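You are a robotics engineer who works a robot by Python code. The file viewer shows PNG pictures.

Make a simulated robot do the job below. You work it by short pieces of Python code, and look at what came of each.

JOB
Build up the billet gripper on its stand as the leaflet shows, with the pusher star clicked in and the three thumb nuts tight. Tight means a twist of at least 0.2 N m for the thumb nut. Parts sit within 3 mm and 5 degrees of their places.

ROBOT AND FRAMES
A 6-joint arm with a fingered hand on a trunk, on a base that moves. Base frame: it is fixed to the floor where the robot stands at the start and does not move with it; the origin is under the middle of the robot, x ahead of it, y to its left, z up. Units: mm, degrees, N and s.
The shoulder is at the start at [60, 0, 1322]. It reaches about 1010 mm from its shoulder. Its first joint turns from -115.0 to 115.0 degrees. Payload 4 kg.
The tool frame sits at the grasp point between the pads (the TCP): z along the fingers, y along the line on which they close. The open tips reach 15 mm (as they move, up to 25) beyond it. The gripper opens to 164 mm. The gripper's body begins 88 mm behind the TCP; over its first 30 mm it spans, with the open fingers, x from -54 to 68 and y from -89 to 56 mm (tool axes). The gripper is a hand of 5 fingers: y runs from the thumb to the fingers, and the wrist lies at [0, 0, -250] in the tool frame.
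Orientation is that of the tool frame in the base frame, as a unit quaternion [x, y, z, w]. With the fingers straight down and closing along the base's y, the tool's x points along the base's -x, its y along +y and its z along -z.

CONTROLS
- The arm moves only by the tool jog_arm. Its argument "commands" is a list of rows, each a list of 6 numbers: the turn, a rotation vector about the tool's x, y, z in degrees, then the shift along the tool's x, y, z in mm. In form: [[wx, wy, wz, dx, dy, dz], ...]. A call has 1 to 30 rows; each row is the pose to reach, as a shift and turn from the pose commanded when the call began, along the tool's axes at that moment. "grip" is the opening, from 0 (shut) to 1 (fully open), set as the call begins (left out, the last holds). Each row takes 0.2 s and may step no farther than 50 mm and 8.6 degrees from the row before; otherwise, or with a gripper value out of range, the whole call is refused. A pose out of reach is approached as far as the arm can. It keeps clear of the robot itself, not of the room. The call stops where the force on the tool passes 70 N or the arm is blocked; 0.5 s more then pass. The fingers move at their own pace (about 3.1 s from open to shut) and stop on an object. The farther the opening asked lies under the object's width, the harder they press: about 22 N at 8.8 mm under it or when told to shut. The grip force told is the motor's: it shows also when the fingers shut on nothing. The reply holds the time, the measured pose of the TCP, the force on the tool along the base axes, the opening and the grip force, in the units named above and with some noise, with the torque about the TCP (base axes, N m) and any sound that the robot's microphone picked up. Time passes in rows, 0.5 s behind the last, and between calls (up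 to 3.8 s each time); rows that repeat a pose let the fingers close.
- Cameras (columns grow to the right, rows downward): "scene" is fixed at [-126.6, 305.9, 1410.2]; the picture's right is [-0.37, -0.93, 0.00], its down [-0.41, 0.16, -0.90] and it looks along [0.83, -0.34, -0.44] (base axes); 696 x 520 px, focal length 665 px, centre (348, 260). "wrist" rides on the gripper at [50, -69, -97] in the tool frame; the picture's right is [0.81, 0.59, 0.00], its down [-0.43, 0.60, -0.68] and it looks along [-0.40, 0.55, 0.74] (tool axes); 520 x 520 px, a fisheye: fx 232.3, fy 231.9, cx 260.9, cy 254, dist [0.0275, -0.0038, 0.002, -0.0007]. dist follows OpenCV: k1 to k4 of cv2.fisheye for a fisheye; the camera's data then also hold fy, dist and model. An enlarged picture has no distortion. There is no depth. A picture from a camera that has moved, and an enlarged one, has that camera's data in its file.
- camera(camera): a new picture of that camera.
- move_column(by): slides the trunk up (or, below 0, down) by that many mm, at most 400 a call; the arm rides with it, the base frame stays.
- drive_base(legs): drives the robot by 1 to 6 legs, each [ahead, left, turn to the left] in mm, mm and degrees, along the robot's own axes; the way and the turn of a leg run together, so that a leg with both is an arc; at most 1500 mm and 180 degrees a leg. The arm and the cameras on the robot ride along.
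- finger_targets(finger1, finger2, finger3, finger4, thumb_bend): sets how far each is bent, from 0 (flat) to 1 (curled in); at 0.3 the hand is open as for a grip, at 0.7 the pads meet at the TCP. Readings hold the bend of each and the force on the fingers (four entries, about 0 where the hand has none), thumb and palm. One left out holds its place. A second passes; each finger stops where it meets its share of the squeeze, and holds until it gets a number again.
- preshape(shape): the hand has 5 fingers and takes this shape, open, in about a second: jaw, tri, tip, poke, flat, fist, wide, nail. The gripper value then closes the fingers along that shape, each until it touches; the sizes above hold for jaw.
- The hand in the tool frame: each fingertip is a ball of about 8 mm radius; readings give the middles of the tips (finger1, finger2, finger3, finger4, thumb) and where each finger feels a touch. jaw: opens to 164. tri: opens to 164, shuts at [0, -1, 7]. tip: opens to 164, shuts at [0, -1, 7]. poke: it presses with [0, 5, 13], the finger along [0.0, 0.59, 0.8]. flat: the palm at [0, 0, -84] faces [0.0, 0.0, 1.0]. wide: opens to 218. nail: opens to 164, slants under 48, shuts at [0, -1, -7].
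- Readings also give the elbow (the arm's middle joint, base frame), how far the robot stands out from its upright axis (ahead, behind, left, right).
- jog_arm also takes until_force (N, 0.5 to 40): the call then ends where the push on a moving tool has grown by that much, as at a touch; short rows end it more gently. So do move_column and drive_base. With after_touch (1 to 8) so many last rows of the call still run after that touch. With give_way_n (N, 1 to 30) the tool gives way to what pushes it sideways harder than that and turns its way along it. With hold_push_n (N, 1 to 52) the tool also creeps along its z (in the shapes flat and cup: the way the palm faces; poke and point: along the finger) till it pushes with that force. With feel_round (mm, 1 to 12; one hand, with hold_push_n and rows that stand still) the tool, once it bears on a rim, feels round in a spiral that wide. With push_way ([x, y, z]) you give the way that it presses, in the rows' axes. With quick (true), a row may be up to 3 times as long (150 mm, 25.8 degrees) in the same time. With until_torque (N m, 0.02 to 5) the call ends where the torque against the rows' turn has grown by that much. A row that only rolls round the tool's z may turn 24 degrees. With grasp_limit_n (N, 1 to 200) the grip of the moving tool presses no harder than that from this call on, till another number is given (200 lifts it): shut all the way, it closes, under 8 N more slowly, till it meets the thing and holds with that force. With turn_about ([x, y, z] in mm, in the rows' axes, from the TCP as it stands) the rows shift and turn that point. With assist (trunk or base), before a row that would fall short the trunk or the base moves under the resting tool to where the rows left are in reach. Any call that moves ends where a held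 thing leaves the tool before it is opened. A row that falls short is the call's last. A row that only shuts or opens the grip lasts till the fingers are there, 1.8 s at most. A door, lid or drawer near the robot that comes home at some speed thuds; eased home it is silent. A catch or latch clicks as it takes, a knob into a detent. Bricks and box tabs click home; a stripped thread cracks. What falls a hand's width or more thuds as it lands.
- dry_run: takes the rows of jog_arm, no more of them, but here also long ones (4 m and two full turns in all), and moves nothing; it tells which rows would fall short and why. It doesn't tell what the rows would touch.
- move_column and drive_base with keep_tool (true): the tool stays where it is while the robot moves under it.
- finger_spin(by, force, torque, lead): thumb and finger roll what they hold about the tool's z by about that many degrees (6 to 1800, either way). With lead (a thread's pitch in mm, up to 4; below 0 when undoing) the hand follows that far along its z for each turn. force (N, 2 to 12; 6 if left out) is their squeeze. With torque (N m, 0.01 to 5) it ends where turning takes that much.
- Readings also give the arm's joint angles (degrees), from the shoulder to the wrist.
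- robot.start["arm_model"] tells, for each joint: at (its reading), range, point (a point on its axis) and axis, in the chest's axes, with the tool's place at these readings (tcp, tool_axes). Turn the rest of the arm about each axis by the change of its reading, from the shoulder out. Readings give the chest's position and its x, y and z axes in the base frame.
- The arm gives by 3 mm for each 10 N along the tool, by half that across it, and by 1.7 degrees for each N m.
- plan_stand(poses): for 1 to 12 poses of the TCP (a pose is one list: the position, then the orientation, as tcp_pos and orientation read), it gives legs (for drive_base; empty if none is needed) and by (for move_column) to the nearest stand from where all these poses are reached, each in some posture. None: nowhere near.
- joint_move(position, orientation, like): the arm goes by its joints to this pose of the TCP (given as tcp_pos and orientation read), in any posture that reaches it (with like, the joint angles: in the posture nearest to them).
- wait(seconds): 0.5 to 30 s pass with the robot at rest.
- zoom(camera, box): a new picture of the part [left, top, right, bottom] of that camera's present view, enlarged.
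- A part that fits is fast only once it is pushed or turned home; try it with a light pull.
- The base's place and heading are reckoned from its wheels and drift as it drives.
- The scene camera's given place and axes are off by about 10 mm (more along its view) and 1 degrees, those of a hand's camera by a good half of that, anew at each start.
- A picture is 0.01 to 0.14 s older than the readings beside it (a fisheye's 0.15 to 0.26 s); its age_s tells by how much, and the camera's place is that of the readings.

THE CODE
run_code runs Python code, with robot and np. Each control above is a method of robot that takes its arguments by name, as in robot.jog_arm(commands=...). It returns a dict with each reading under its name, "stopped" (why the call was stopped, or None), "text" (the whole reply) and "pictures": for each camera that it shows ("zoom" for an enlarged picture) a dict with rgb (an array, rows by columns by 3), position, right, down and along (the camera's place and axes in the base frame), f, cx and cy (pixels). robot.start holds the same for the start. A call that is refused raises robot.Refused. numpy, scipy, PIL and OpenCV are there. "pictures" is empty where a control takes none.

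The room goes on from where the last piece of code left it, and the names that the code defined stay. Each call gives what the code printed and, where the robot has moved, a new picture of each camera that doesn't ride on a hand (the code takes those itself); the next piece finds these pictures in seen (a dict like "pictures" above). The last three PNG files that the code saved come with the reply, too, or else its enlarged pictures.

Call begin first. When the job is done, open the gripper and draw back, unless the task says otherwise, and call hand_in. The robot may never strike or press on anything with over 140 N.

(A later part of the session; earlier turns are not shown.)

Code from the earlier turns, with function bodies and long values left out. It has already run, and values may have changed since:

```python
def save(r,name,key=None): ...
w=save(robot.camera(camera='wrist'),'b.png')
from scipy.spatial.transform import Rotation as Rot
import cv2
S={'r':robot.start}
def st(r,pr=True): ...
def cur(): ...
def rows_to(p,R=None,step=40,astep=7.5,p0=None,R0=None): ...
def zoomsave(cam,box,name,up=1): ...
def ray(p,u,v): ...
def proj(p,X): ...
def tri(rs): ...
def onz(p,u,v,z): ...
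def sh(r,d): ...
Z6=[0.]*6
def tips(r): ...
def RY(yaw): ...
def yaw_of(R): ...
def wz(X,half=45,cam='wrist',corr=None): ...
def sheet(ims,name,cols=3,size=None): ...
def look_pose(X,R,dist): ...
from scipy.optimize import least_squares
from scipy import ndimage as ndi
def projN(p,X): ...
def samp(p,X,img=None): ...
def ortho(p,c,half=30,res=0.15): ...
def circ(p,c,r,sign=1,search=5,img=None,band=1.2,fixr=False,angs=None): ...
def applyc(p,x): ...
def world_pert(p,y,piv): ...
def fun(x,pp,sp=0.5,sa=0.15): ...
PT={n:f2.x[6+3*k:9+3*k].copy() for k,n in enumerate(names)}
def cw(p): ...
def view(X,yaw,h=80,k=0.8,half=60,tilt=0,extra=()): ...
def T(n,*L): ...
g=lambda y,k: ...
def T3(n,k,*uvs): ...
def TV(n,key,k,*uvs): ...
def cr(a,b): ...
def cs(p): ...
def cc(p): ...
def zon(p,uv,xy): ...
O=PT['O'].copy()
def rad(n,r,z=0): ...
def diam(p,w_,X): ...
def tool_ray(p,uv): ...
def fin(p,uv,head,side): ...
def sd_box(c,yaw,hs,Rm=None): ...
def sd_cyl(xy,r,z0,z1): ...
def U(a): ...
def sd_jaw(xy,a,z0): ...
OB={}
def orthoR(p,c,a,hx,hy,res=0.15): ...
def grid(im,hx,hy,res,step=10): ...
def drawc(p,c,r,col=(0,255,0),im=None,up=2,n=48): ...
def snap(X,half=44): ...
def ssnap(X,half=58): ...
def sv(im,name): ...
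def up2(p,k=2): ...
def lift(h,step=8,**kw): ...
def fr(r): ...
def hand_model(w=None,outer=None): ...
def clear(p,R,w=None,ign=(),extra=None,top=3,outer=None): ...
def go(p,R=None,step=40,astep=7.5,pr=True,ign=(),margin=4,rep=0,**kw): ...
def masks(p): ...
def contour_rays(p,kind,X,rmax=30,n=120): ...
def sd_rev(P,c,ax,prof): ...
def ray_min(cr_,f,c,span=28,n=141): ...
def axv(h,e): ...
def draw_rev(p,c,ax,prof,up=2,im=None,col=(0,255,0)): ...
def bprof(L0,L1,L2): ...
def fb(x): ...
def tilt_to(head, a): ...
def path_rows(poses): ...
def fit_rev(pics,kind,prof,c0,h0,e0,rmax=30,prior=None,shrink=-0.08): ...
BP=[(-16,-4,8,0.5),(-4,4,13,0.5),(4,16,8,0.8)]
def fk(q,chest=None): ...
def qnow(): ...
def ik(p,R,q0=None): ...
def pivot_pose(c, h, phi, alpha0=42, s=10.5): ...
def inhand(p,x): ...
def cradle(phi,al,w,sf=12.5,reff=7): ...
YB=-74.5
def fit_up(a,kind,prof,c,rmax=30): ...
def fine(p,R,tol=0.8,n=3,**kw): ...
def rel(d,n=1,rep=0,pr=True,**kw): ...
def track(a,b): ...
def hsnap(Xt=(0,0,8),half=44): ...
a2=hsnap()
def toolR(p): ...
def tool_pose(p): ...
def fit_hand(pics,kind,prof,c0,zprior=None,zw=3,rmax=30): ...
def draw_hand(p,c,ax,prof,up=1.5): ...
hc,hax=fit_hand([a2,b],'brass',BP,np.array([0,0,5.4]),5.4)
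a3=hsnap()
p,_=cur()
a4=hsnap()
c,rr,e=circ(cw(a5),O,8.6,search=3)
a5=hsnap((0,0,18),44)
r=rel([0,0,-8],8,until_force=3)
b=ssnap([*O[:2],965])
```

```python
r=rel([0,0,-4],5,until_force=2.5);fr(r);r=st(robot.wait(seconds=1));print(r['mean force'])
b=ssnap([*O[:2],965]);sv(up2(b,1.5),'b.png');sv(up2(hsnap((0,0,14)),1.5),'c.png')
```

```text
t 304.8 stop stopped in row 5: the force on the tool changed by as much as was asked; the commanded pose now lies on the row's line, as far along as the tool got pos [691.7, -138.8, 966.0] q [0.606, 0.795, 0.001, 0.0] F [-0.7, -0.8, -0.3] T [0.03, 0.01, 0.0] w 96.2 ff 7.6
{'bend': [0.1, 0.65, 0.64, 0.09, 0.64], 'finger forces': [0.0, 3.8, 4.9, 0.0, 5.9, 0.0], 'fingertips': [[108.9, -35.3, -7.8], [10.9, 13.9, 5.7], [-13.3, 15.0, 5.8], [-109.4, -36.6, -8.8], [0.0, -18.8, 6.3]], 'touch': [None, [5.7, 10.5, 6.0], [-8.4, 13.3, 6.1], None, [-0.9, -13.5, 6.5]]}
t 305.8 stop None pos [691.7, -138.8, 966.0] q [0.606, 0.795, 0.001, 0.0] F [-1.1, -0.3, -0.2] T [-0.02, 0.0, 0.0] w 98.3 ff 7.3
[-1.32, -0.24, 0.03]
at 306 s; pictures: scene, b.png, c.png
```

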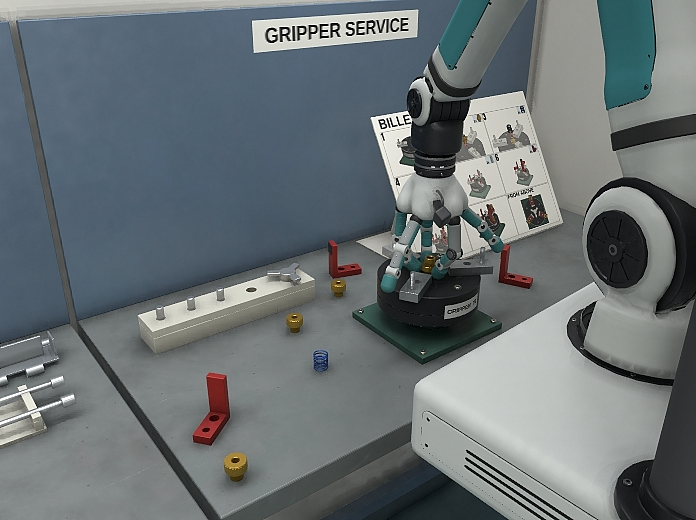

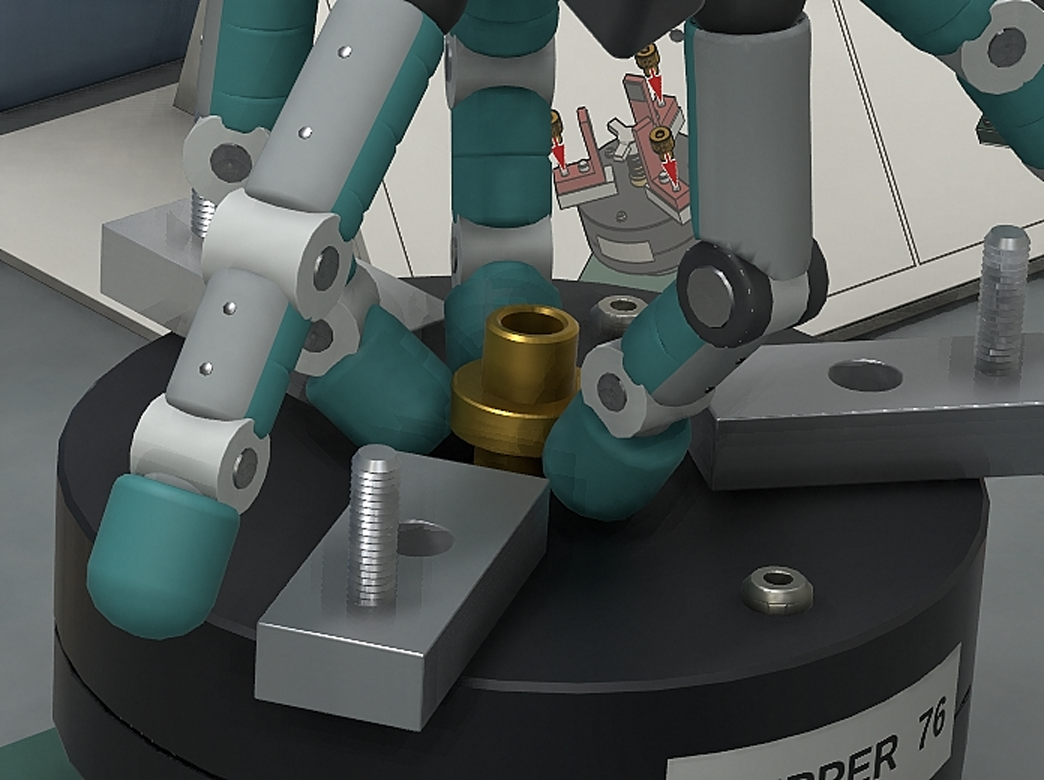

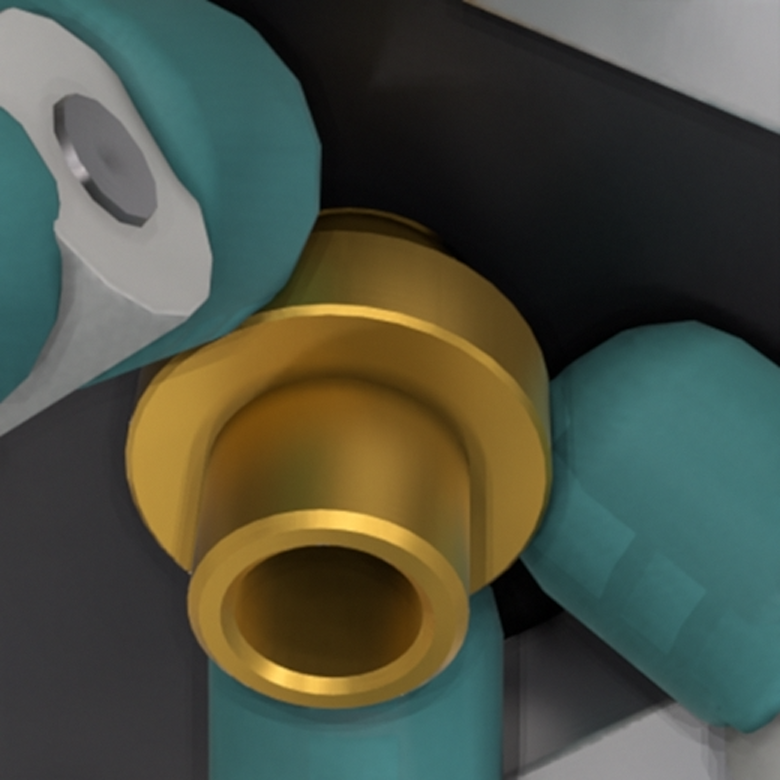

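```python
r=st(robot.finger_targets(finger2=0.625,finger3=0.625,thumb_bend=0.61));fr(r);print(r['text'].split('chest axes')[1])
r=st(robot.wait(seconds=1));fr(r)
S['extra']=None
b=ssnap([*O[:2],965]);sv(up2(b,1.5),'b.png')
r=rel([0,0,6],3);r=rel([0,0,40],5);fr(r)
a=snap([*O[:2],960]);sv(draw_rev(a,np.r_[O[:2],954],np.array([0,0,1.]),BP[1:],1.5),'a.png')
b=ssnap([*O[:2],965]);sv(draw_rev(b,np.r_[O[:2],954],np.array([0,0,1.]),BP[1:],1.5),'c.png')
```

```text
t 307.0 stop None pos [692.7, -140.0, 966.1] q [0.607, 0.795, 0.001, 0.0] F [-3.2, -1.4, 0.6] T [-0.03, -0.01, -0.03] w 98.1 ff 1.0
{'bend': [0.0, 0.61, 0.63, 0.03, 0.61], 'finger forces': [0.0, 0.4, 2.5, 0.0, 0.0, 0.0], 'fingertips': [[111.8, -36.4, -11.2], [15.2, 20.5, 7.1], [-13.9, 18.8, 5.7], [-111.2, -36.6, -10.5], [0.5, -24.4, 6.1]], 'touch': [None, [13.7, 30.0, 2.1], [-13.8, 31.0, 2.3], None, None]}
: [[0.9387, 0.3448, -0.0006], [-0.3448, 0.9387, -0.0003], [0.0004, 0.0005, 1.0]]
t 308.0 stop None pos [691.8, -139.0, 966.6] q [0.606, 0.795, 0.0, 0.001] F [-3.2, -1.1, 1.4] T [0.01, -0.05, -0.03] w 98.1 ff 2.2
{'bend': [0.0, 0.64, 0.64, 0.03, 0.61], 'finger forces': [0.0, 0.7, 2.7, 0.1, 0.1, 0.0], 'fingertips': [[111.8, -36.4, -11.2], [11.7, 17.4, 6.7], [-13.0, 17.1, 5.8], [-111.2, -36.6, -10.5], [0.5, -24.4, 6.1]], 'touch': [None, [13.5, 30.7, 1.4], [-14.6, 30.6, 1.5], None, None]}
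t 308.9 stop stopped in row 3: the held thing left the tool; the commanded pose is now the measured one pos [692.5, -137.3, 968.8] q [0.606, 0.795, 0.0, 0.001] F [-1.1, -0.6, 0.1] T [-0.02, 0.02, -0.01] w 98.1 ff 0.0
t 310.4 stop None pos [691.3, -138.6, 1008.7] q [0.606, 0.795, 0.0, 0.001] F [-0.3, 0.0, -0.3] T [0.01, 0.03, 0.0] w 98.1 ff 0.0
{'bend': [0.0, 0.62, 0.63, 0.03, 0.61], 'finger forces': [0.0, 0.0, 0.1, 0.0, 0.0, 0.0], 'fingertips': [[111.8, -36.4, -11.2], [14.3, 19.6, 5.6], [-13.6, 19.7, 5.9], [-111.2, -36.6, -10.5], [0.0, -25.9, 6.1]], 'touch': None}
at 310 s; pictures: scene, b.png, a.png, c.png
```

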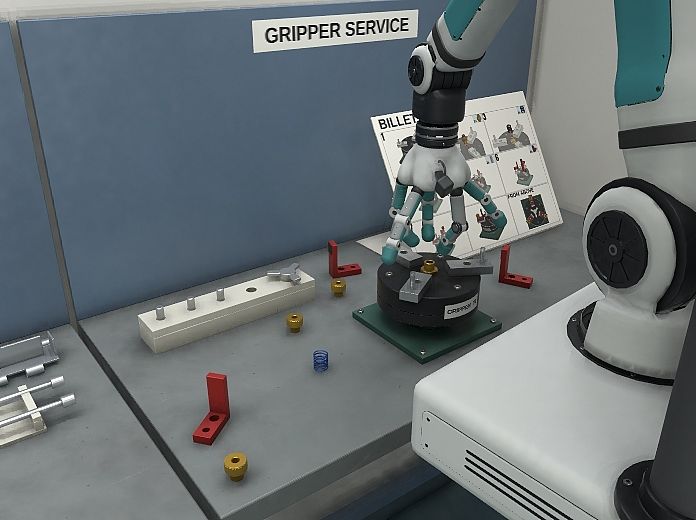

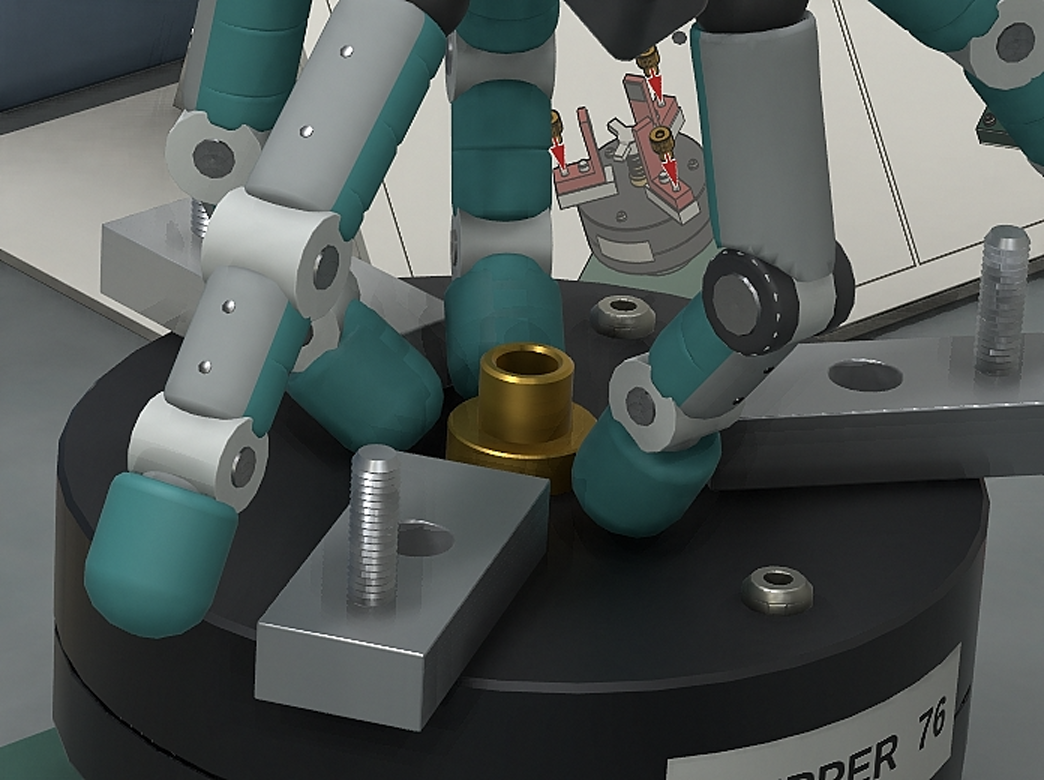

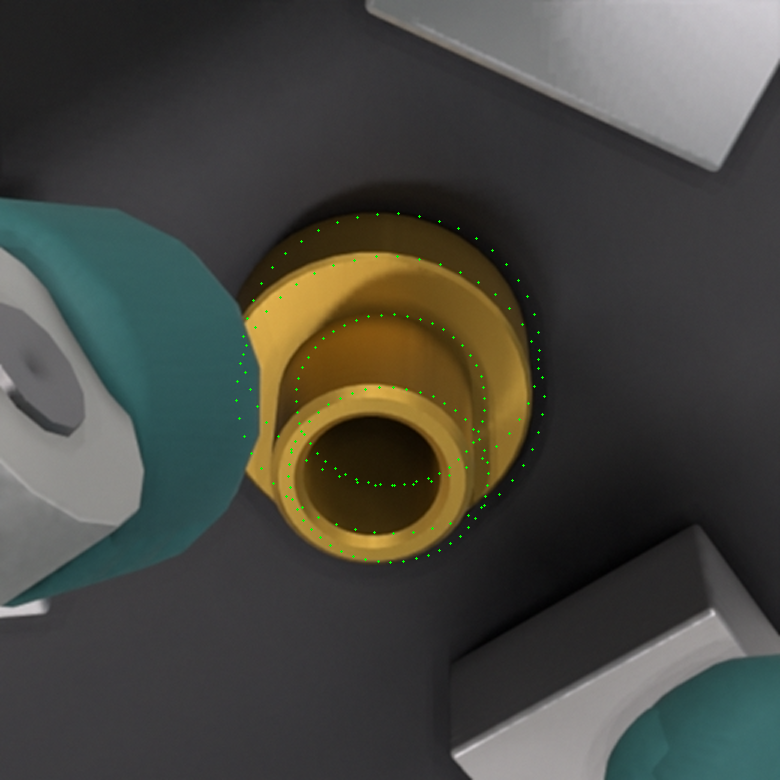

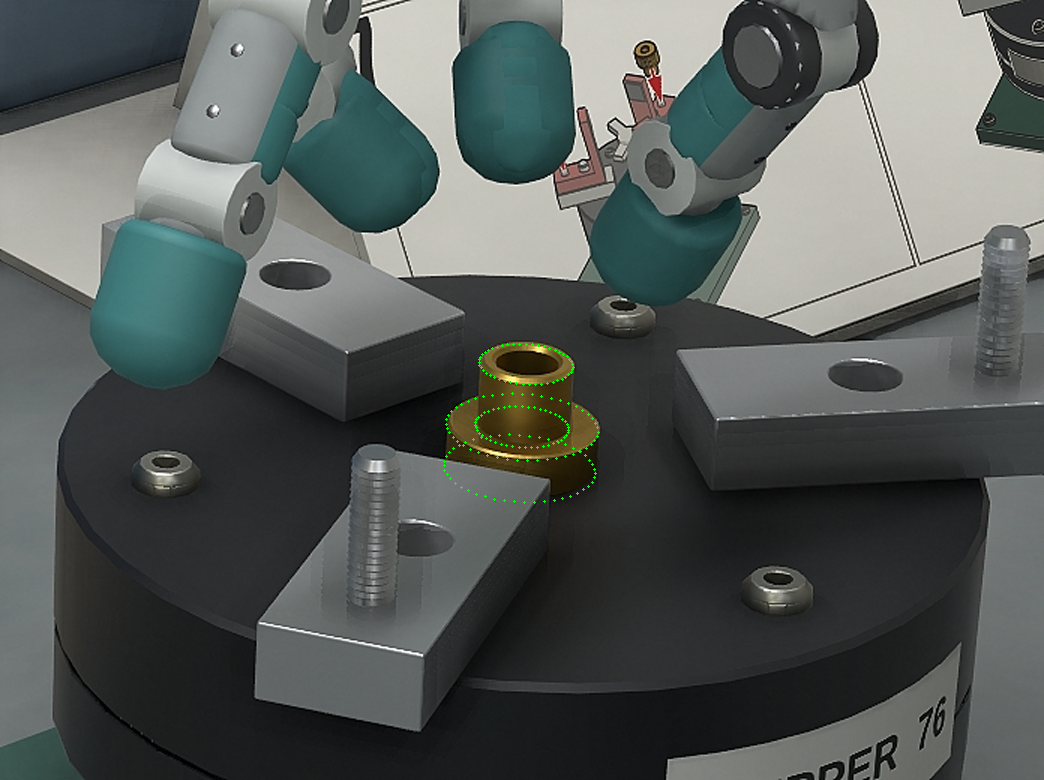

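```python
OB['bush']=sd_cyl(O,9,950,970);OB['bushfl']=sd_cyl(O,13,950,958)
r=rel([0,0,35],2)
r=st(robot.jog_arm(commands=[Z6]*3,grip=38/164,grasp_limit_n=10));print(r['shape']);fr(r)
for yaw in range(-150,31,15): print(yaw,[clear(np.r_[PT['spring'][:2],883.],RY(yaw),36,['spring','table'],outer=o,top=2) for o in(94,118)])
for yaw in(-134.5,-14.5,-74.5): print(yaw,[clear(np.r_[O[:2],981.],RY(yaw),32,['bush'],outer=o,top=2) for o in(94,118)])
```

```text
t 311.3 stop None pos [691.7, -139.2, 1044.1] q [0.606, 0.795, 0.0, 0.001] F [0.7, 0.8, -0.3] T [0.04, 0.0, 0.0] w 98.1 ff 0.1
t 312.1 stop None pos [692.0, -139.4, 1044.4] q [0.606, 0.795, 0.001, 0.0] F [0.7, 0.3, -0.3] T [0.0, 0.04, 0.02] w 40.0 ff 0.0
tip
{'bend': [0.0, 0.61, 0.61, 0.0, 0.6], 'finger forces': [0.0, 0.0, 0.1, 0.0, 0.0, 0.0], 'fingertips': [[112.1, -36.1, -10.2], [16.2, 22.5, 7.8], [-16.2, 22.7, 6.1], [-112.6, -37.1, -10.6], [-0.1, -26.4, 5.8]], 'touch': None}
-150 [[(54.4, 'nutA'), (56.7, 'sliderB')], [(54.4, 'nutA'), (56.7, 'sliderB')]]
-135 [[(48.6, 'nutA'), (57.7, 'sliderB')], [(48.6, 'nutA'), (57.7, 'sliderB')]]
-120 [[(47.2, 'nutA'), (59.6, 'body')], [(47.2, 'nutA'), (59.6, 'body')]]
-105 [[(50.2, 'plate'), (50.8, 'nutA')], [(40.2, 'plate'), (50.8, 'nutA')]]
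-90 [[(34.3, 'plate'), (44.8, 'sliderB')], [(22.7, 'plate'), (31.7, 'jawL')]]
-75 [[(23.8, 'plate'), (29.8, 'body')], [(10.9, 'body'), (14.5, 'plate')]]
-60 [[(19.3, 'plate'), (20.9, 'body')], [(-2.8, 'body'), (12.6, 'plate')]]
-45 [[(20.9, 'plate'), (23.3, 'body')], [(0.9, 'body'), (13.1, 'plate')]]
-30 [[(28.7, 'plate'), (36.2, 'body')], [(17.8, 'plate'), (20.1, 'body')]]
-15 [[(42.1, 'nutA'), (42.2, 'plate')], [(30.5, 'plate'), (47.0, 'nutA')]]
0 [[(17.9, 'nutA'), (46.3, 'sliderB')], [(18.5, 'nutA'), (46.3, 'sliderB')]]
15 [[(-1.7, 'nutA'), (24.6, 'sliderB')], [(-3.0, 'nutA'), (24.6, 'sliderB')]]
30 [[(2.3, 'nutA'), (10.0, 'sliderB')], [(-0.6, 'nutA'), (10.0, 'sliderB')]]
-134.5 [[(3.1, 'sliderB'), (4.3, 'sliderA')], [(3.1, 'sliderB'), (4.3, 'sliderA')]]
-14.5 [[(3.1, 'sliderC'), (4.3, 'sliderA')], [(3.1, 'sliderC'), (4.3, 'sliderA')]]
-74.5 [[(1.8, 'sliderB'), (1.8, 'sliderC')], [(6.1, 'sliderA'), (11.3, 'bushfl')]]
at 312 s; pictures: scene
```

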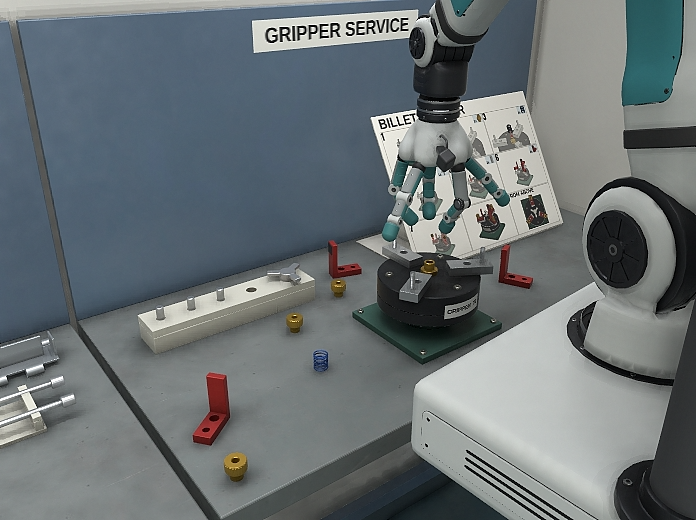

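```python
YS=-14.5;sp=np.r_[PT['spring'][:2],860.]
go([sp[0],sp[1],1044],RY(YS),pr=False)
go([sp[0],sp[1],930],RY(YS),step=25,pr=False)
r=fine(np.r_[sp[:2],912],RY(YS))
SPP=[(0,25,10.8,1.0)]
a=snap(sp+[0,0,12]);b=ssnap(sp+[0,0,15])
def fit_spring(a,sp):
    m=ndi.gaussian_filter(masks(a)['blue'],0.7)>0
    yy,xx=np.nonzero(ndi.binary_opening(m));H=cv2.convexHull(np.c_[xx,yy].astype(np.float32))[:,0]+0.5
    q=cc(a);k=dict(o=np.array(q['position']),D=np.array([ray(q,*uv)[1] for uv in H]))
    f=least_squares(lambda x:ray_min(k,lambda P:sd_rev(P,np.r_[x[:2],sp[2]],np.array([0,0,1.]),[(0,x[3],x[2],1.0)]),sp+[0,0,12]),np.r_[sp[:2],10.8,25],loss='soft_l1',f_scale=0.2);print(f.x.round(2));return np.r_[f.x[:2],sp[2]]
s_a=fit_spring(a,sp);s_b=fit_spring(b,sp)
sv(draw_rev(a,sp,np.array([0,0,1.]),SPP,1.5),'a.png');sv(draw_rev(b,sp,np.array([0,0,1.]),SPP,1.5),'b.png')
```

```text
t 317.4 stop None pos [634.6, 60.1, 913.5] q [0.127, 0.992, 0.002, 0.001] F [0.5, -0.1, -0.5] T [-0.02, -0.02, 0.01] w 40.0 ff 0.2
[633.7   61.    11.07  23.81]
[642.53  39.75  27.13  72.54]
at 317 s; pictures: scene, a.png, b.png
```

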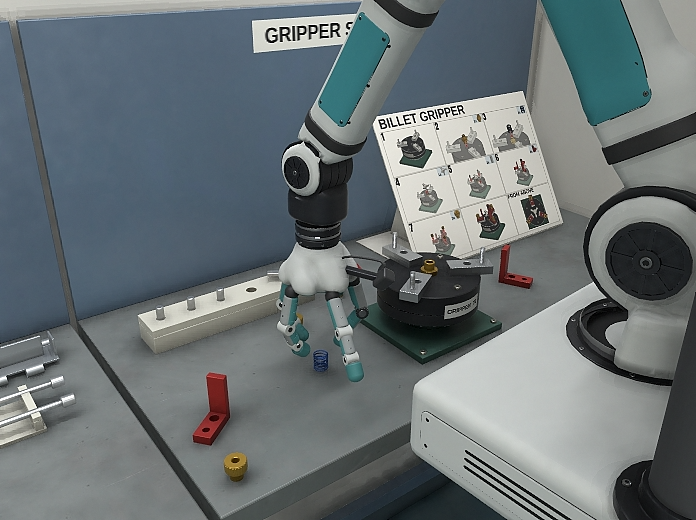

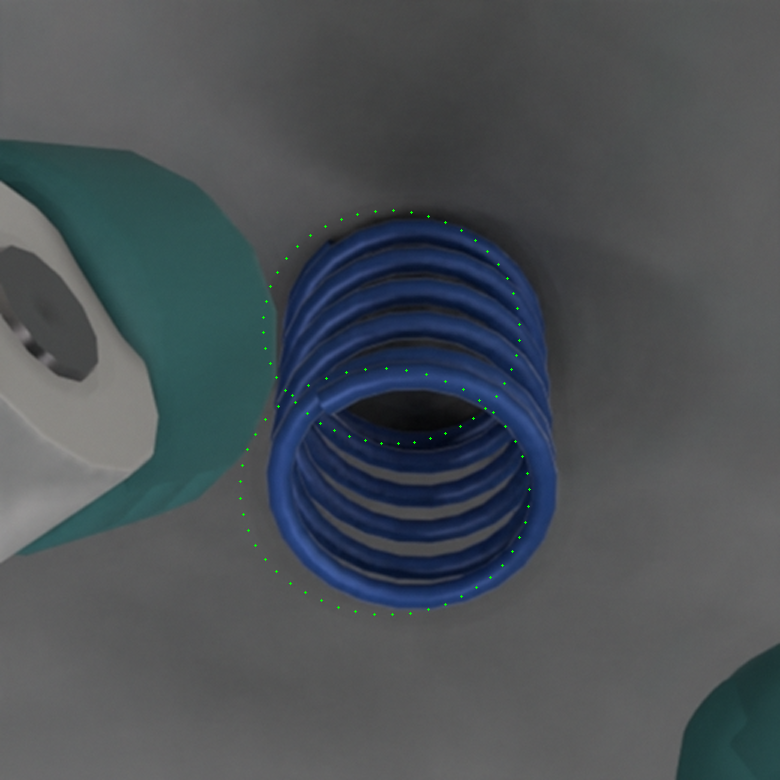

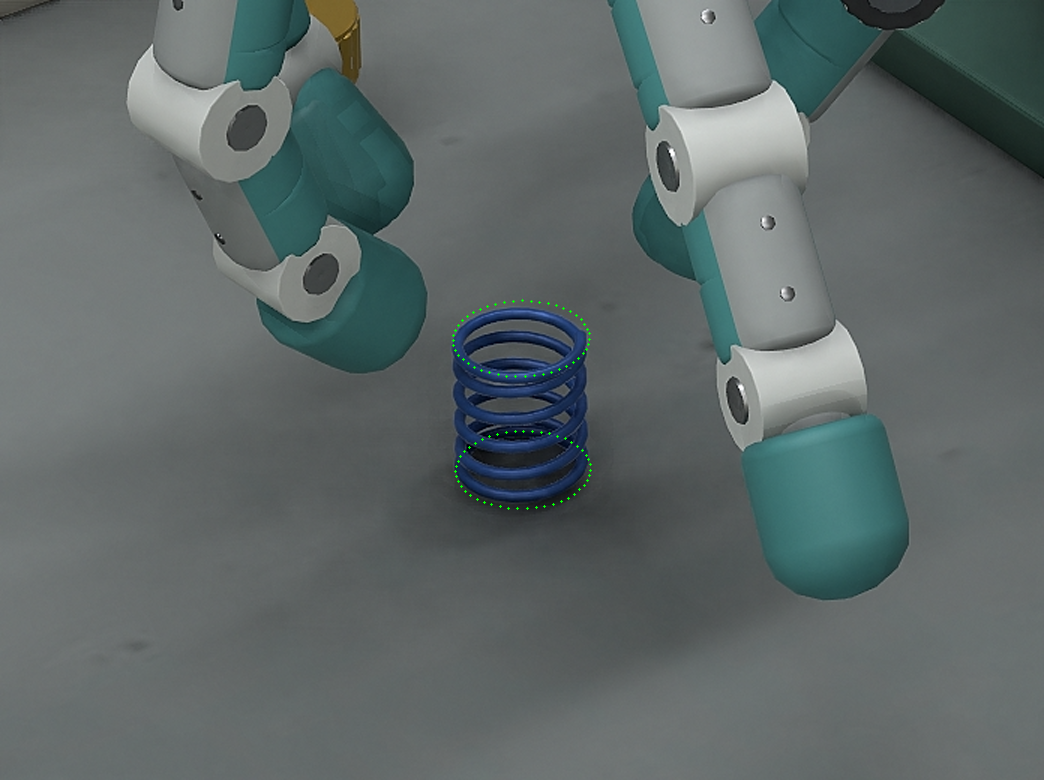

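```python
r=go([s_a[0]+0.2,s_a[1]-0.3,882.5],RY(YS),step=6,ign=['spring'],rep=1)
r=st(robot.jog_arm(commands=[Z6]*3,grip=26/164,grasp_limit_n=10))
a0=hsnap()
r=st(robot.jog_arm(commands=[Z6]*3,grip=8/164,grasp_limit_n=5));fr(r)
r=rel([0,0,5],3);fr(r)
a=hsnap();b=ssnap(sp+[0,0,15]);sheet([up2(a0,1.5),up2(a,1.5)],'a.png',2);sv(up2(b,1.5),'b.png')
```

```text
t 319.2 stop None pos [632.9, 59.2, 882.6] q [0.128, 0.992, -0.003, -0.001] F [-0.2, -0.2, 0.0] T [0.02, 0.0, 0.02] w 40.0 ff 0.1
t 321.2 stop stopped in row 3: the held thing left the tool; the commanded pose is now the measured one pos [633.0, 59.4, 882.7] q [0.128, 0.992, -0.003, -0.001] F [-1.0, -0.5, 0.6] T [-0.01, 0.01, 0.0] w 26.1 ff 0.0
t 322.9 stop None pos [633.1, 59.3, 882.7] q [0.128, 0.992, -0.003, -0.001] F [0.0, -0.1, 0.2] T [0.0, -0.03, -0.01] w 18.0 ff 3.2
{'bend': [0.13, 0.66, 0.65, 0.18, 0.66], 'finger forces': [0.0, 1.6, 2.9, 0.0, 3.9, 0.0], 'fingertips': [[103.4, -34.2, -3.6], [9.7, 13.3, 5.7], [-10.9, 14.0, 7.5], [-99.2, -32.6, -0.3], [0.4, -15.8, 7.4]], 'touch': [None, [5.6, 8.6, 5.7], [-5.9, 9.7, 6.9], None, [-1.3, -9.9, 7.7]]}
t 324.0 stop None pos [633.8, 59.7, 887.0] q [0.128, 0.992, -0.003, -0.001] F [0.3, -0.1, -0.2] T [-0.02, 0.01, 0.0] w 16.8 ff 5.3
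{'bend': [0.2, 0.66, 0.65, 0.23, 0.66], 'finger forces': [0.0, 2.3, 3.7, 0.0, 5.0, 0.0], 'fingertips': [[97.9, -31.5, 0.2], [9.7, 13.3, 5.7], [-10.9, 14.0, 7.5], [-92.9, -31.0, 3.0], [0.4, -15.8, 7.4]], 'touch': [None, [4.4, 9.4, 7.1], [-6.6, 8.4, 7.1], None, [-1.4, -9.0, 7.4]]}
at 324 s; pictures: scene, a.png, b.png
```

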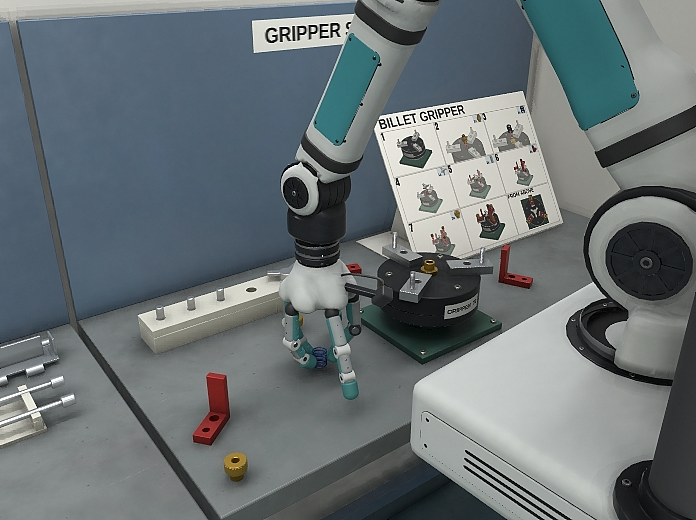

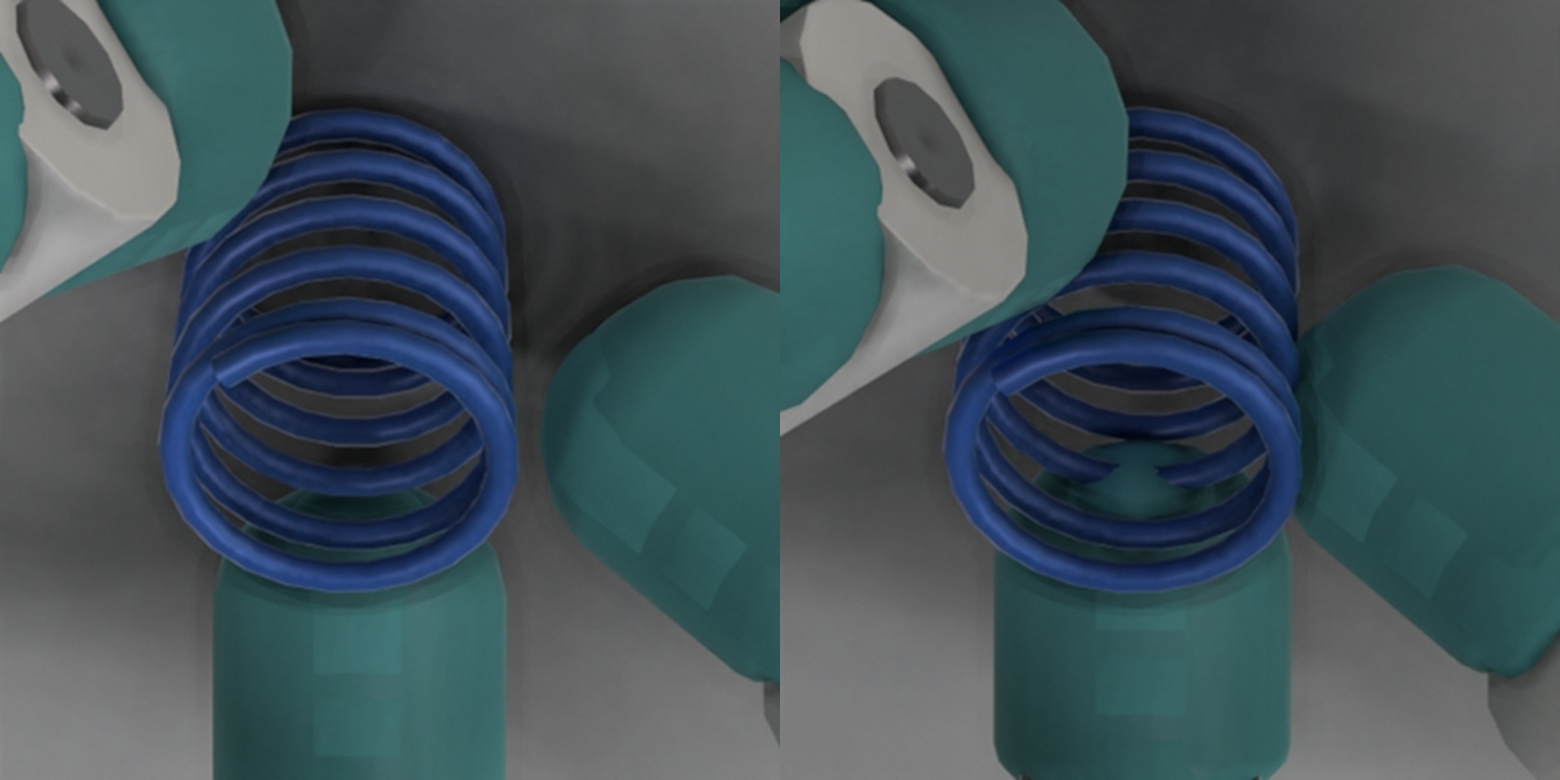

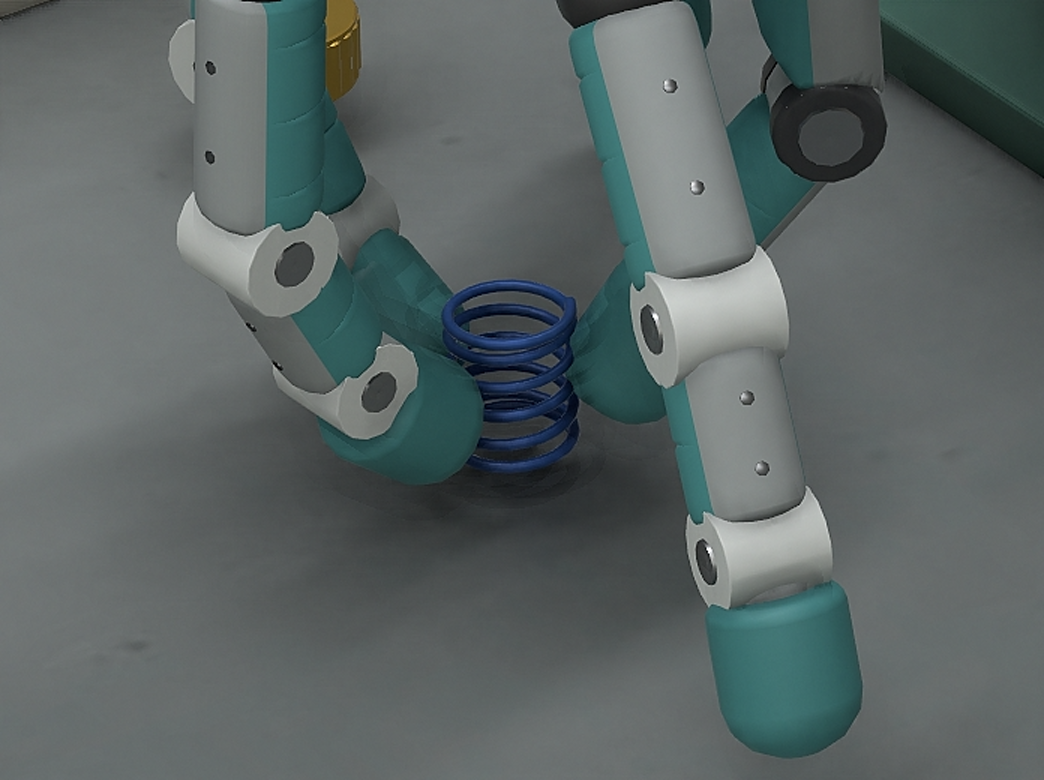

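```python
def fit_spring_hand(a,zb):
    m=masks(a);mk=ndi.binary_opening(ndi.gaussian_filter(m['blue'],0.7)>0)
    yy,xx=np.nonzero(mk);H=cv2.convexHull(np.c_[xx,yy].astype(np.float32))[:,0]+0.5
    t,R=tool_pose(a);q=cc(a);k=dict(o=R.inv().apply(np.array(q['position'])-t),D=R.inv().apply(np.array([ray(q,*uv)[1] for uv in H])))
    def fb(x):
        ax=np.array([x[2]/57.3,x[3]/57.3,-1]);ax/=np.linalg.norm(ax)
        return np.r_[ray_min(k,lambda P:sd_rev(P,np.r_[x[:2],zb],ax,[(0,24,x[4],1.0)]),np.array([0,0,zb-12])),x[2:4]*0.05]
    f=least_squares(fb,[0,0,0,0,11.],loss='cauchy',f_scale=0.15);print('spring bottom in hand',f.x.round(2));return np.r_[f.x[:2],zb]
sb0=fit_spring_hand(a0,22.7);sb=fit_spring_hand(a,22.7)
del OB['spring'];S['extra']=np.array([[0,0,13,11]])
p,_=cur();go([p[0],p[1],1035],RY(YS),step=12,pr=False)
go([*O[:2],1035],RY(YS),step=12,pr=False)
r=go([*O[:2],1004],RY(YS),step=8,rep=2);fr(r)
a=hsnap((0,0,22),48);sb=fit_spring_hand(a,22.7)
c,rr,e=circ(cw(a),np.r_[O[:2],970],7.2,sign=-1,search=2,angs=np.arange(-40,130,4)+YS+180+18+0,fixr=True);print(c,e)
sv(drawc(a,np.r_[O[:2],970],7.2),'a.png');b=ssnap([*O[:2],975]);sv(up2(b,1.5),'b.png')
```

```text
spring bottom in hand [-1.73  5.13  1.03 -1.05 11.32]
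spring bottom in hand [-1.15  3.64  0.3  -0.34 11.55]
t 332.8 stop None pos [693.2, -137.7, 1002.0] q [0.123, 0.992, 0.001, 0.0] F [0.2, 1.2, 0.6] T [-0.02, 0.02, 0.01] w 16.5 ff 4.8
{'bend': [0.23, 0.66, 0.65, 0.23, 0.66], 'finger forces': [0.0, 2.0, 3.4, 0.1, 4.6, 0.0], 'fingertips': [[92.8, -29.1, 2.3], [10.0, 13.9, 6.0], [-11.0, 14.2, 7.4], [-92.9, -31.0, 3.0], [0.4, -15.8, 7.4]], 'touch': [None, [5.0, 9.2, 6.4], [-7.3, 8.7, 7.6], None, [-1.1, -9.5, 7.8]]}
spring bottom in hand [-3.87  5.27  0.68 -1.95 12.01]
[ 691.55881235 -139.08315476  970.        ] 0.11785416660007275
at 333 s; pictures: scene, a.png, b.png
```

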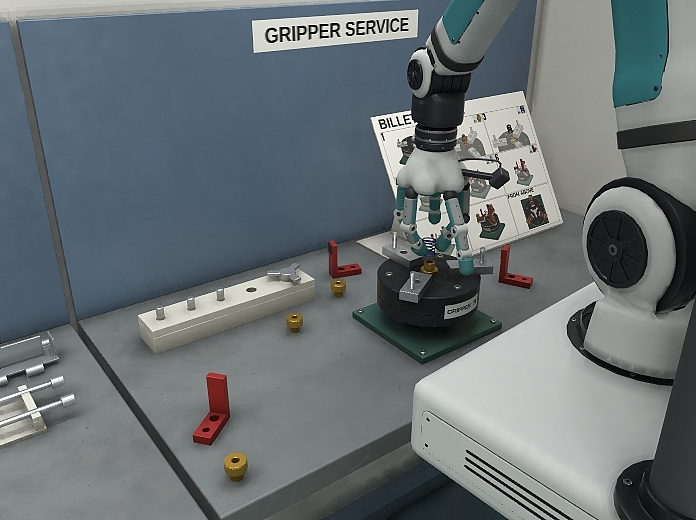

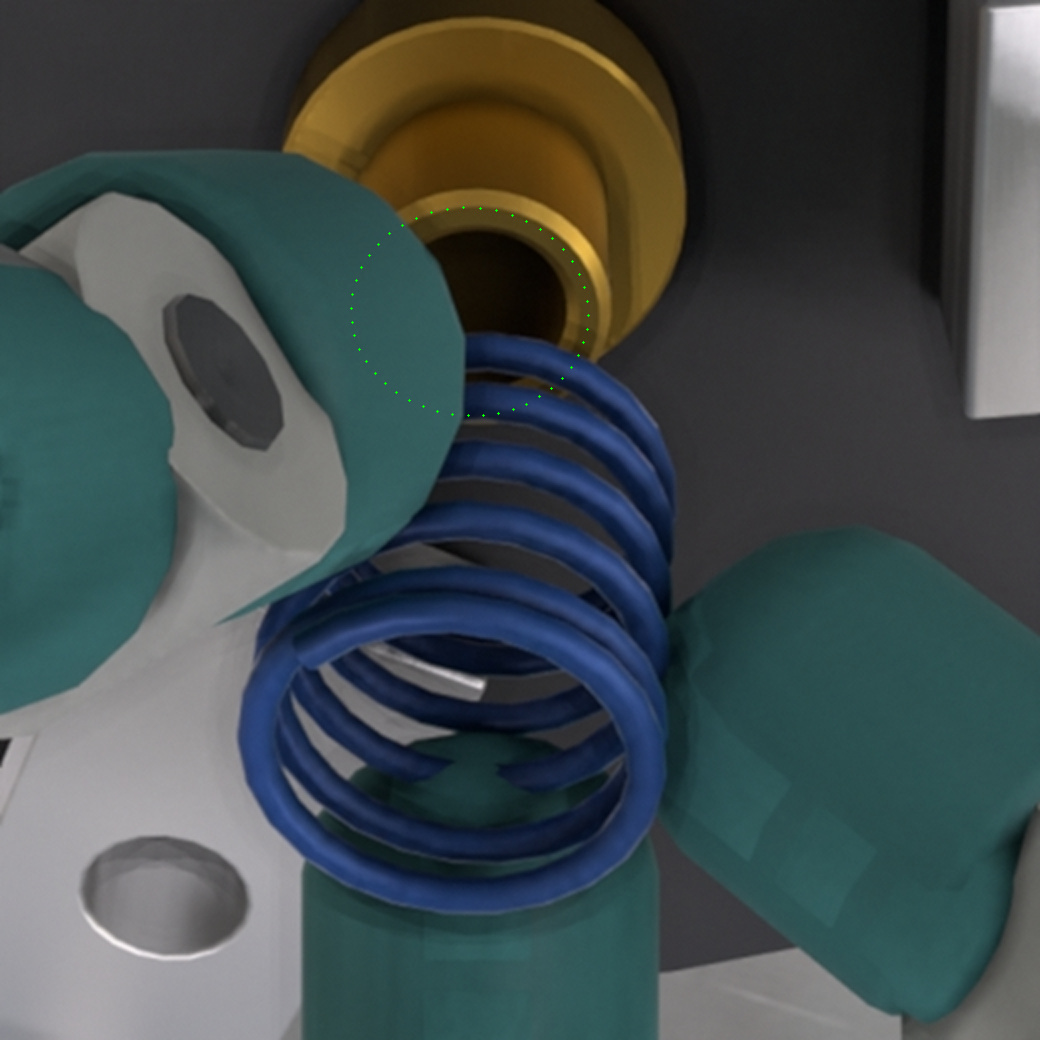

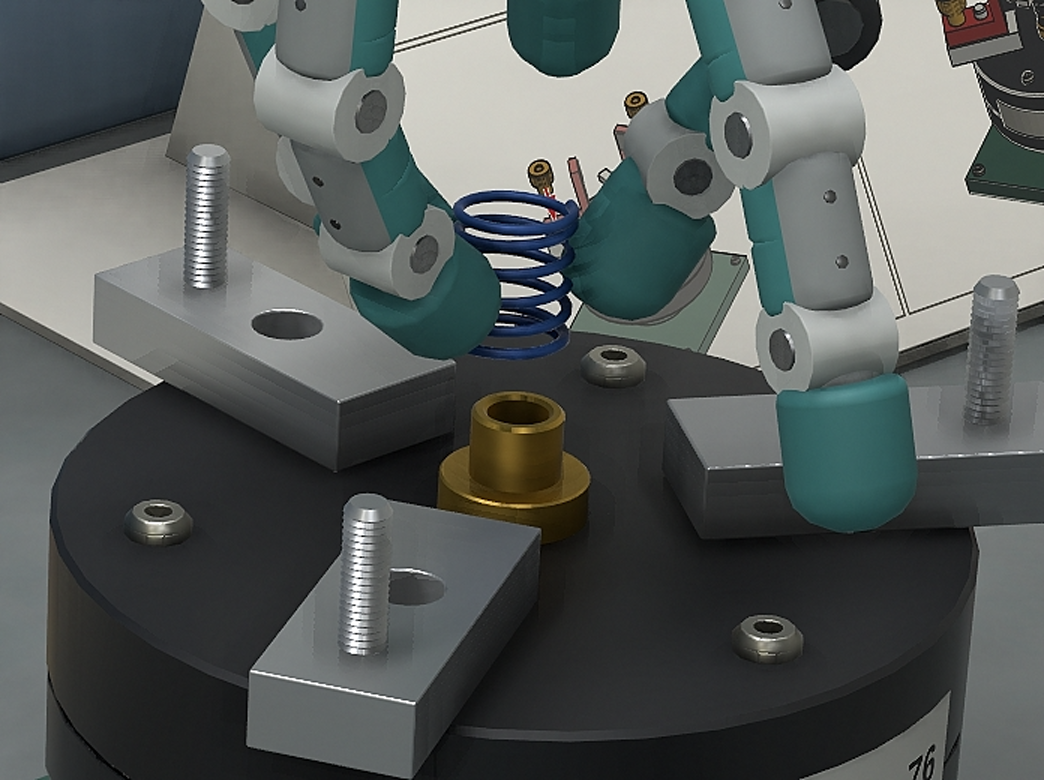

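```python
def ring_tool(p,pts,z,r=None,up=2,r0=10):
    P=[]
    for uv in pts:
        o,d=tool_ray(p,np.array(uv)/up);P.append((o+d*(z-o[2])/d[2])[:2])
    P=np.array(P)
    f=least_squares(lambda x:np.linalg.norm(P-x[:2],axis=1)-(x[2] if r is None else r),[0,0,r0]);return f.x.round(2),np.abs(f.fun).max().round(2)
print('top',ring_tool(a,[(257,740),(648,750),(480,894),(470,613),(310,838),(600,848),(600,660)],-0.3))
print('bottom',ring_tool(a,[(490,347),(560,363),(610,398),(652,455)],21.7,9.9))
t,R=tool_pose(a);print('bush in tool',R.inv().apply(c-t),R.inv().apply(np.r_[O[:2],970]-t))
print('scene top',zon(b,(516/1.5,213/1.5),t).round(1),'bottom',zon(b,(511/1.5,337/1.5),t).round(1),'bush',zon(b,(519/1.5,410/1.5),O).round(1),t)
```

```text
top (array([-4.67,  4.77, 10.12]), np.float64(0.36))
bottom (array([-2.55,  4.25, 10.  ]), np.float64(0.18))
bush in tool [ 1.24580389 -1.80563131 31.9967855 ] [-0.06543235 -1.18124971 31.99770245]
scene top [ 693.8 -136.5 1007.7] bottom [ 693.6 -137.   984.6] bush [ 692.9 -139.   970.7] [ 693.2 -137.7 1002. ]
at 333 s; pictures: none, as the robot has not moved
```

```python
r=rel([-1.3,-1.7,-10],3,rep=2)
a=hsnap((0,0,16),44);b=ssnap([*O[:2],975],half=40);sv(up2(a,2),'a.png');sv(up2(b,2),'b.png')
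```

```text
t 334.1 stop None pos [692.9, -140.4, 993.4] q [0.124, 0.992, 0.001, 0.0] F [0.2, -0.1, -0.4] T [-0.01, 0.01, -0.01] w 16.5 ff 4.9
at 334 s; pictures: scene, a.png, b.png
```

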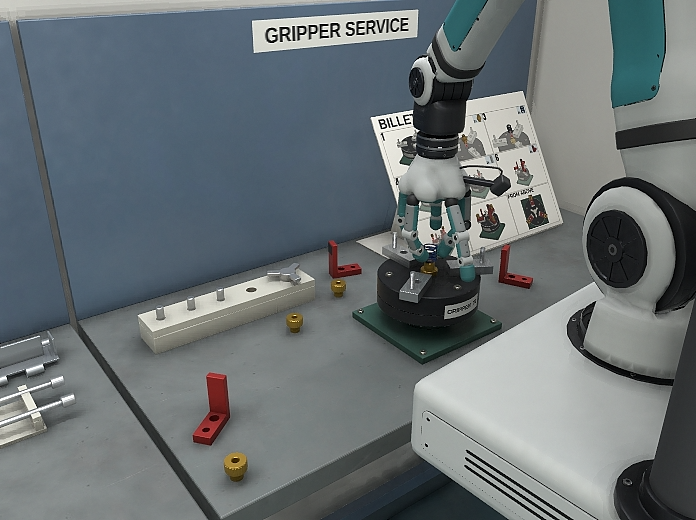

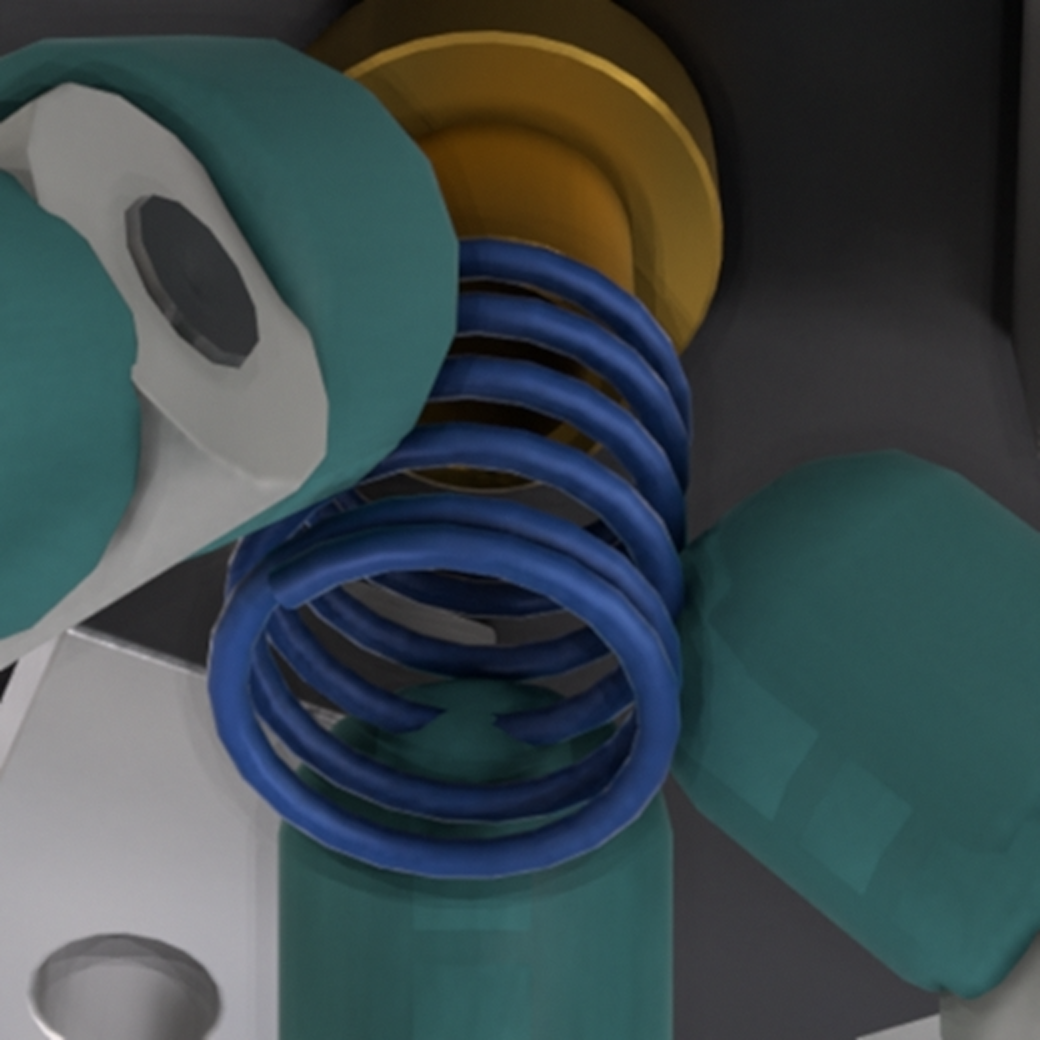

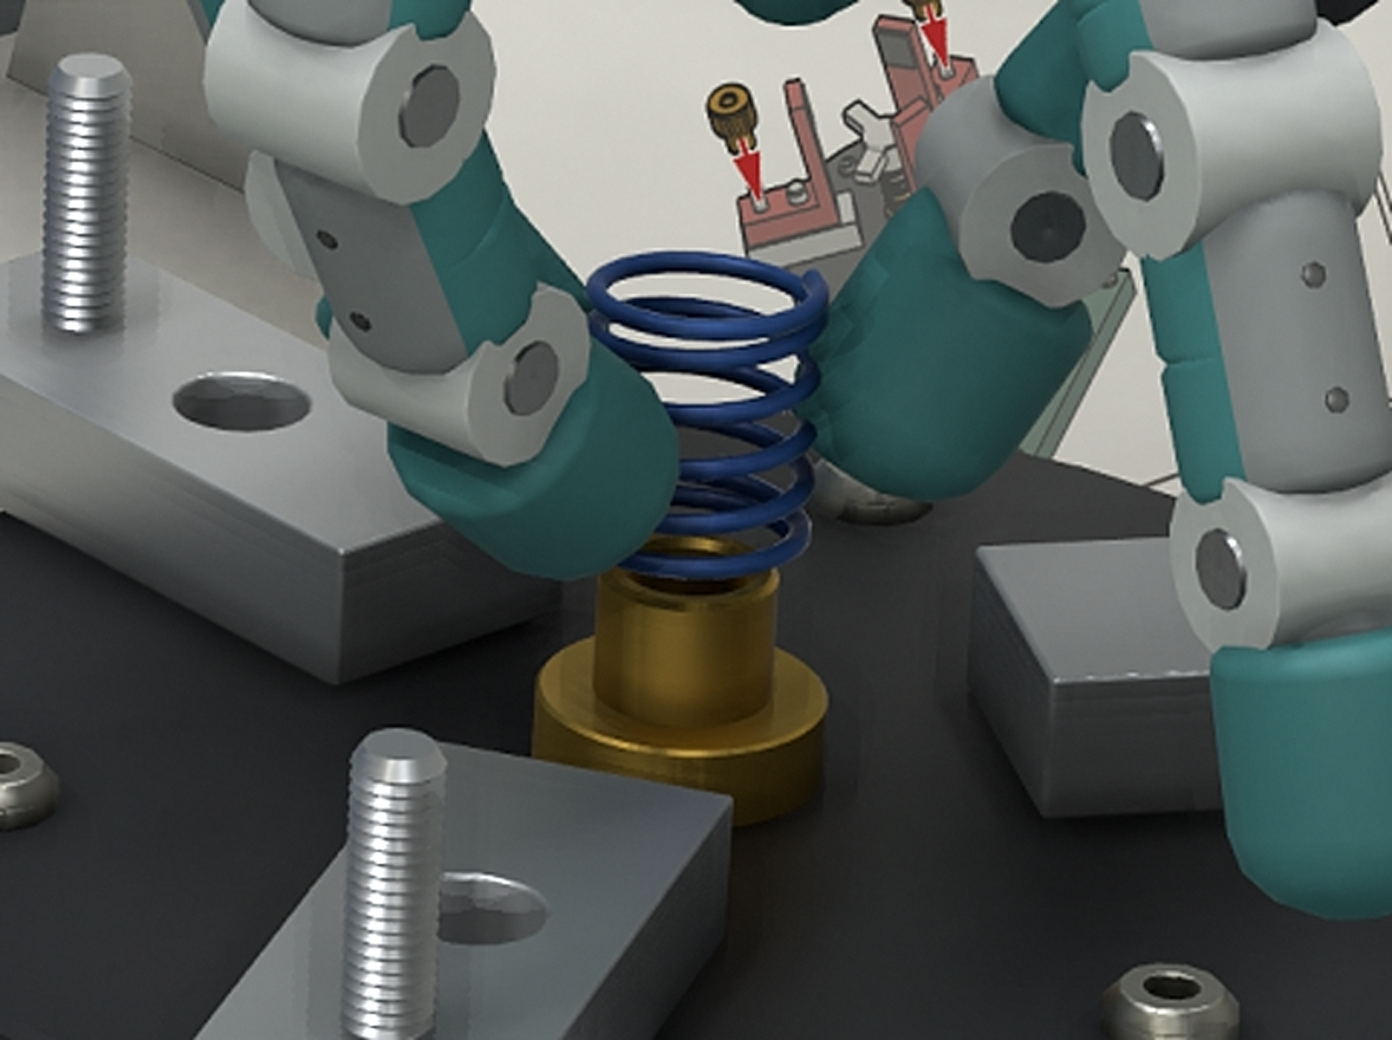

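```python
r=rel([0,0,-15],12,until_force=2.2);fr(r)
a=hsnap((0,0,12),44);b=ssnap([*O[:2],975],half=40);sv(up2(a,1.5),'a.png');sv(up2(b,1.5),'b.png')
```

```text
t 337.0 stop None pos [692.0, -140.7, 979.4] q [0.124, 0.992, 0.001, 0.0] F [0.3, -0.4, 1.5] T [-0.02, 0.0, -0.04] w 17.5 ff 5.0
{'bend': [0.23, 0.66, 0.66, 0.23, 0.66], 'finger forces': [0.1, 1.8, 4.1, 0.1, 5.0, 0.1], 'fingertips': [[92.8, -29.1, 2.3], [9.9, 13.8, 5.8], [-9.9, 13.7, 6.2], [-92.9, -31.0, 3.0], [0.4, -15.8, 7.4]], 'touch': [None, [5.8, 9.2, 6.5], [-7.3, 9.4, 5.7], None, [-0.8, -9.6, 7.3]]}
at 337 s; pictures: scene, a.png, b.png
```

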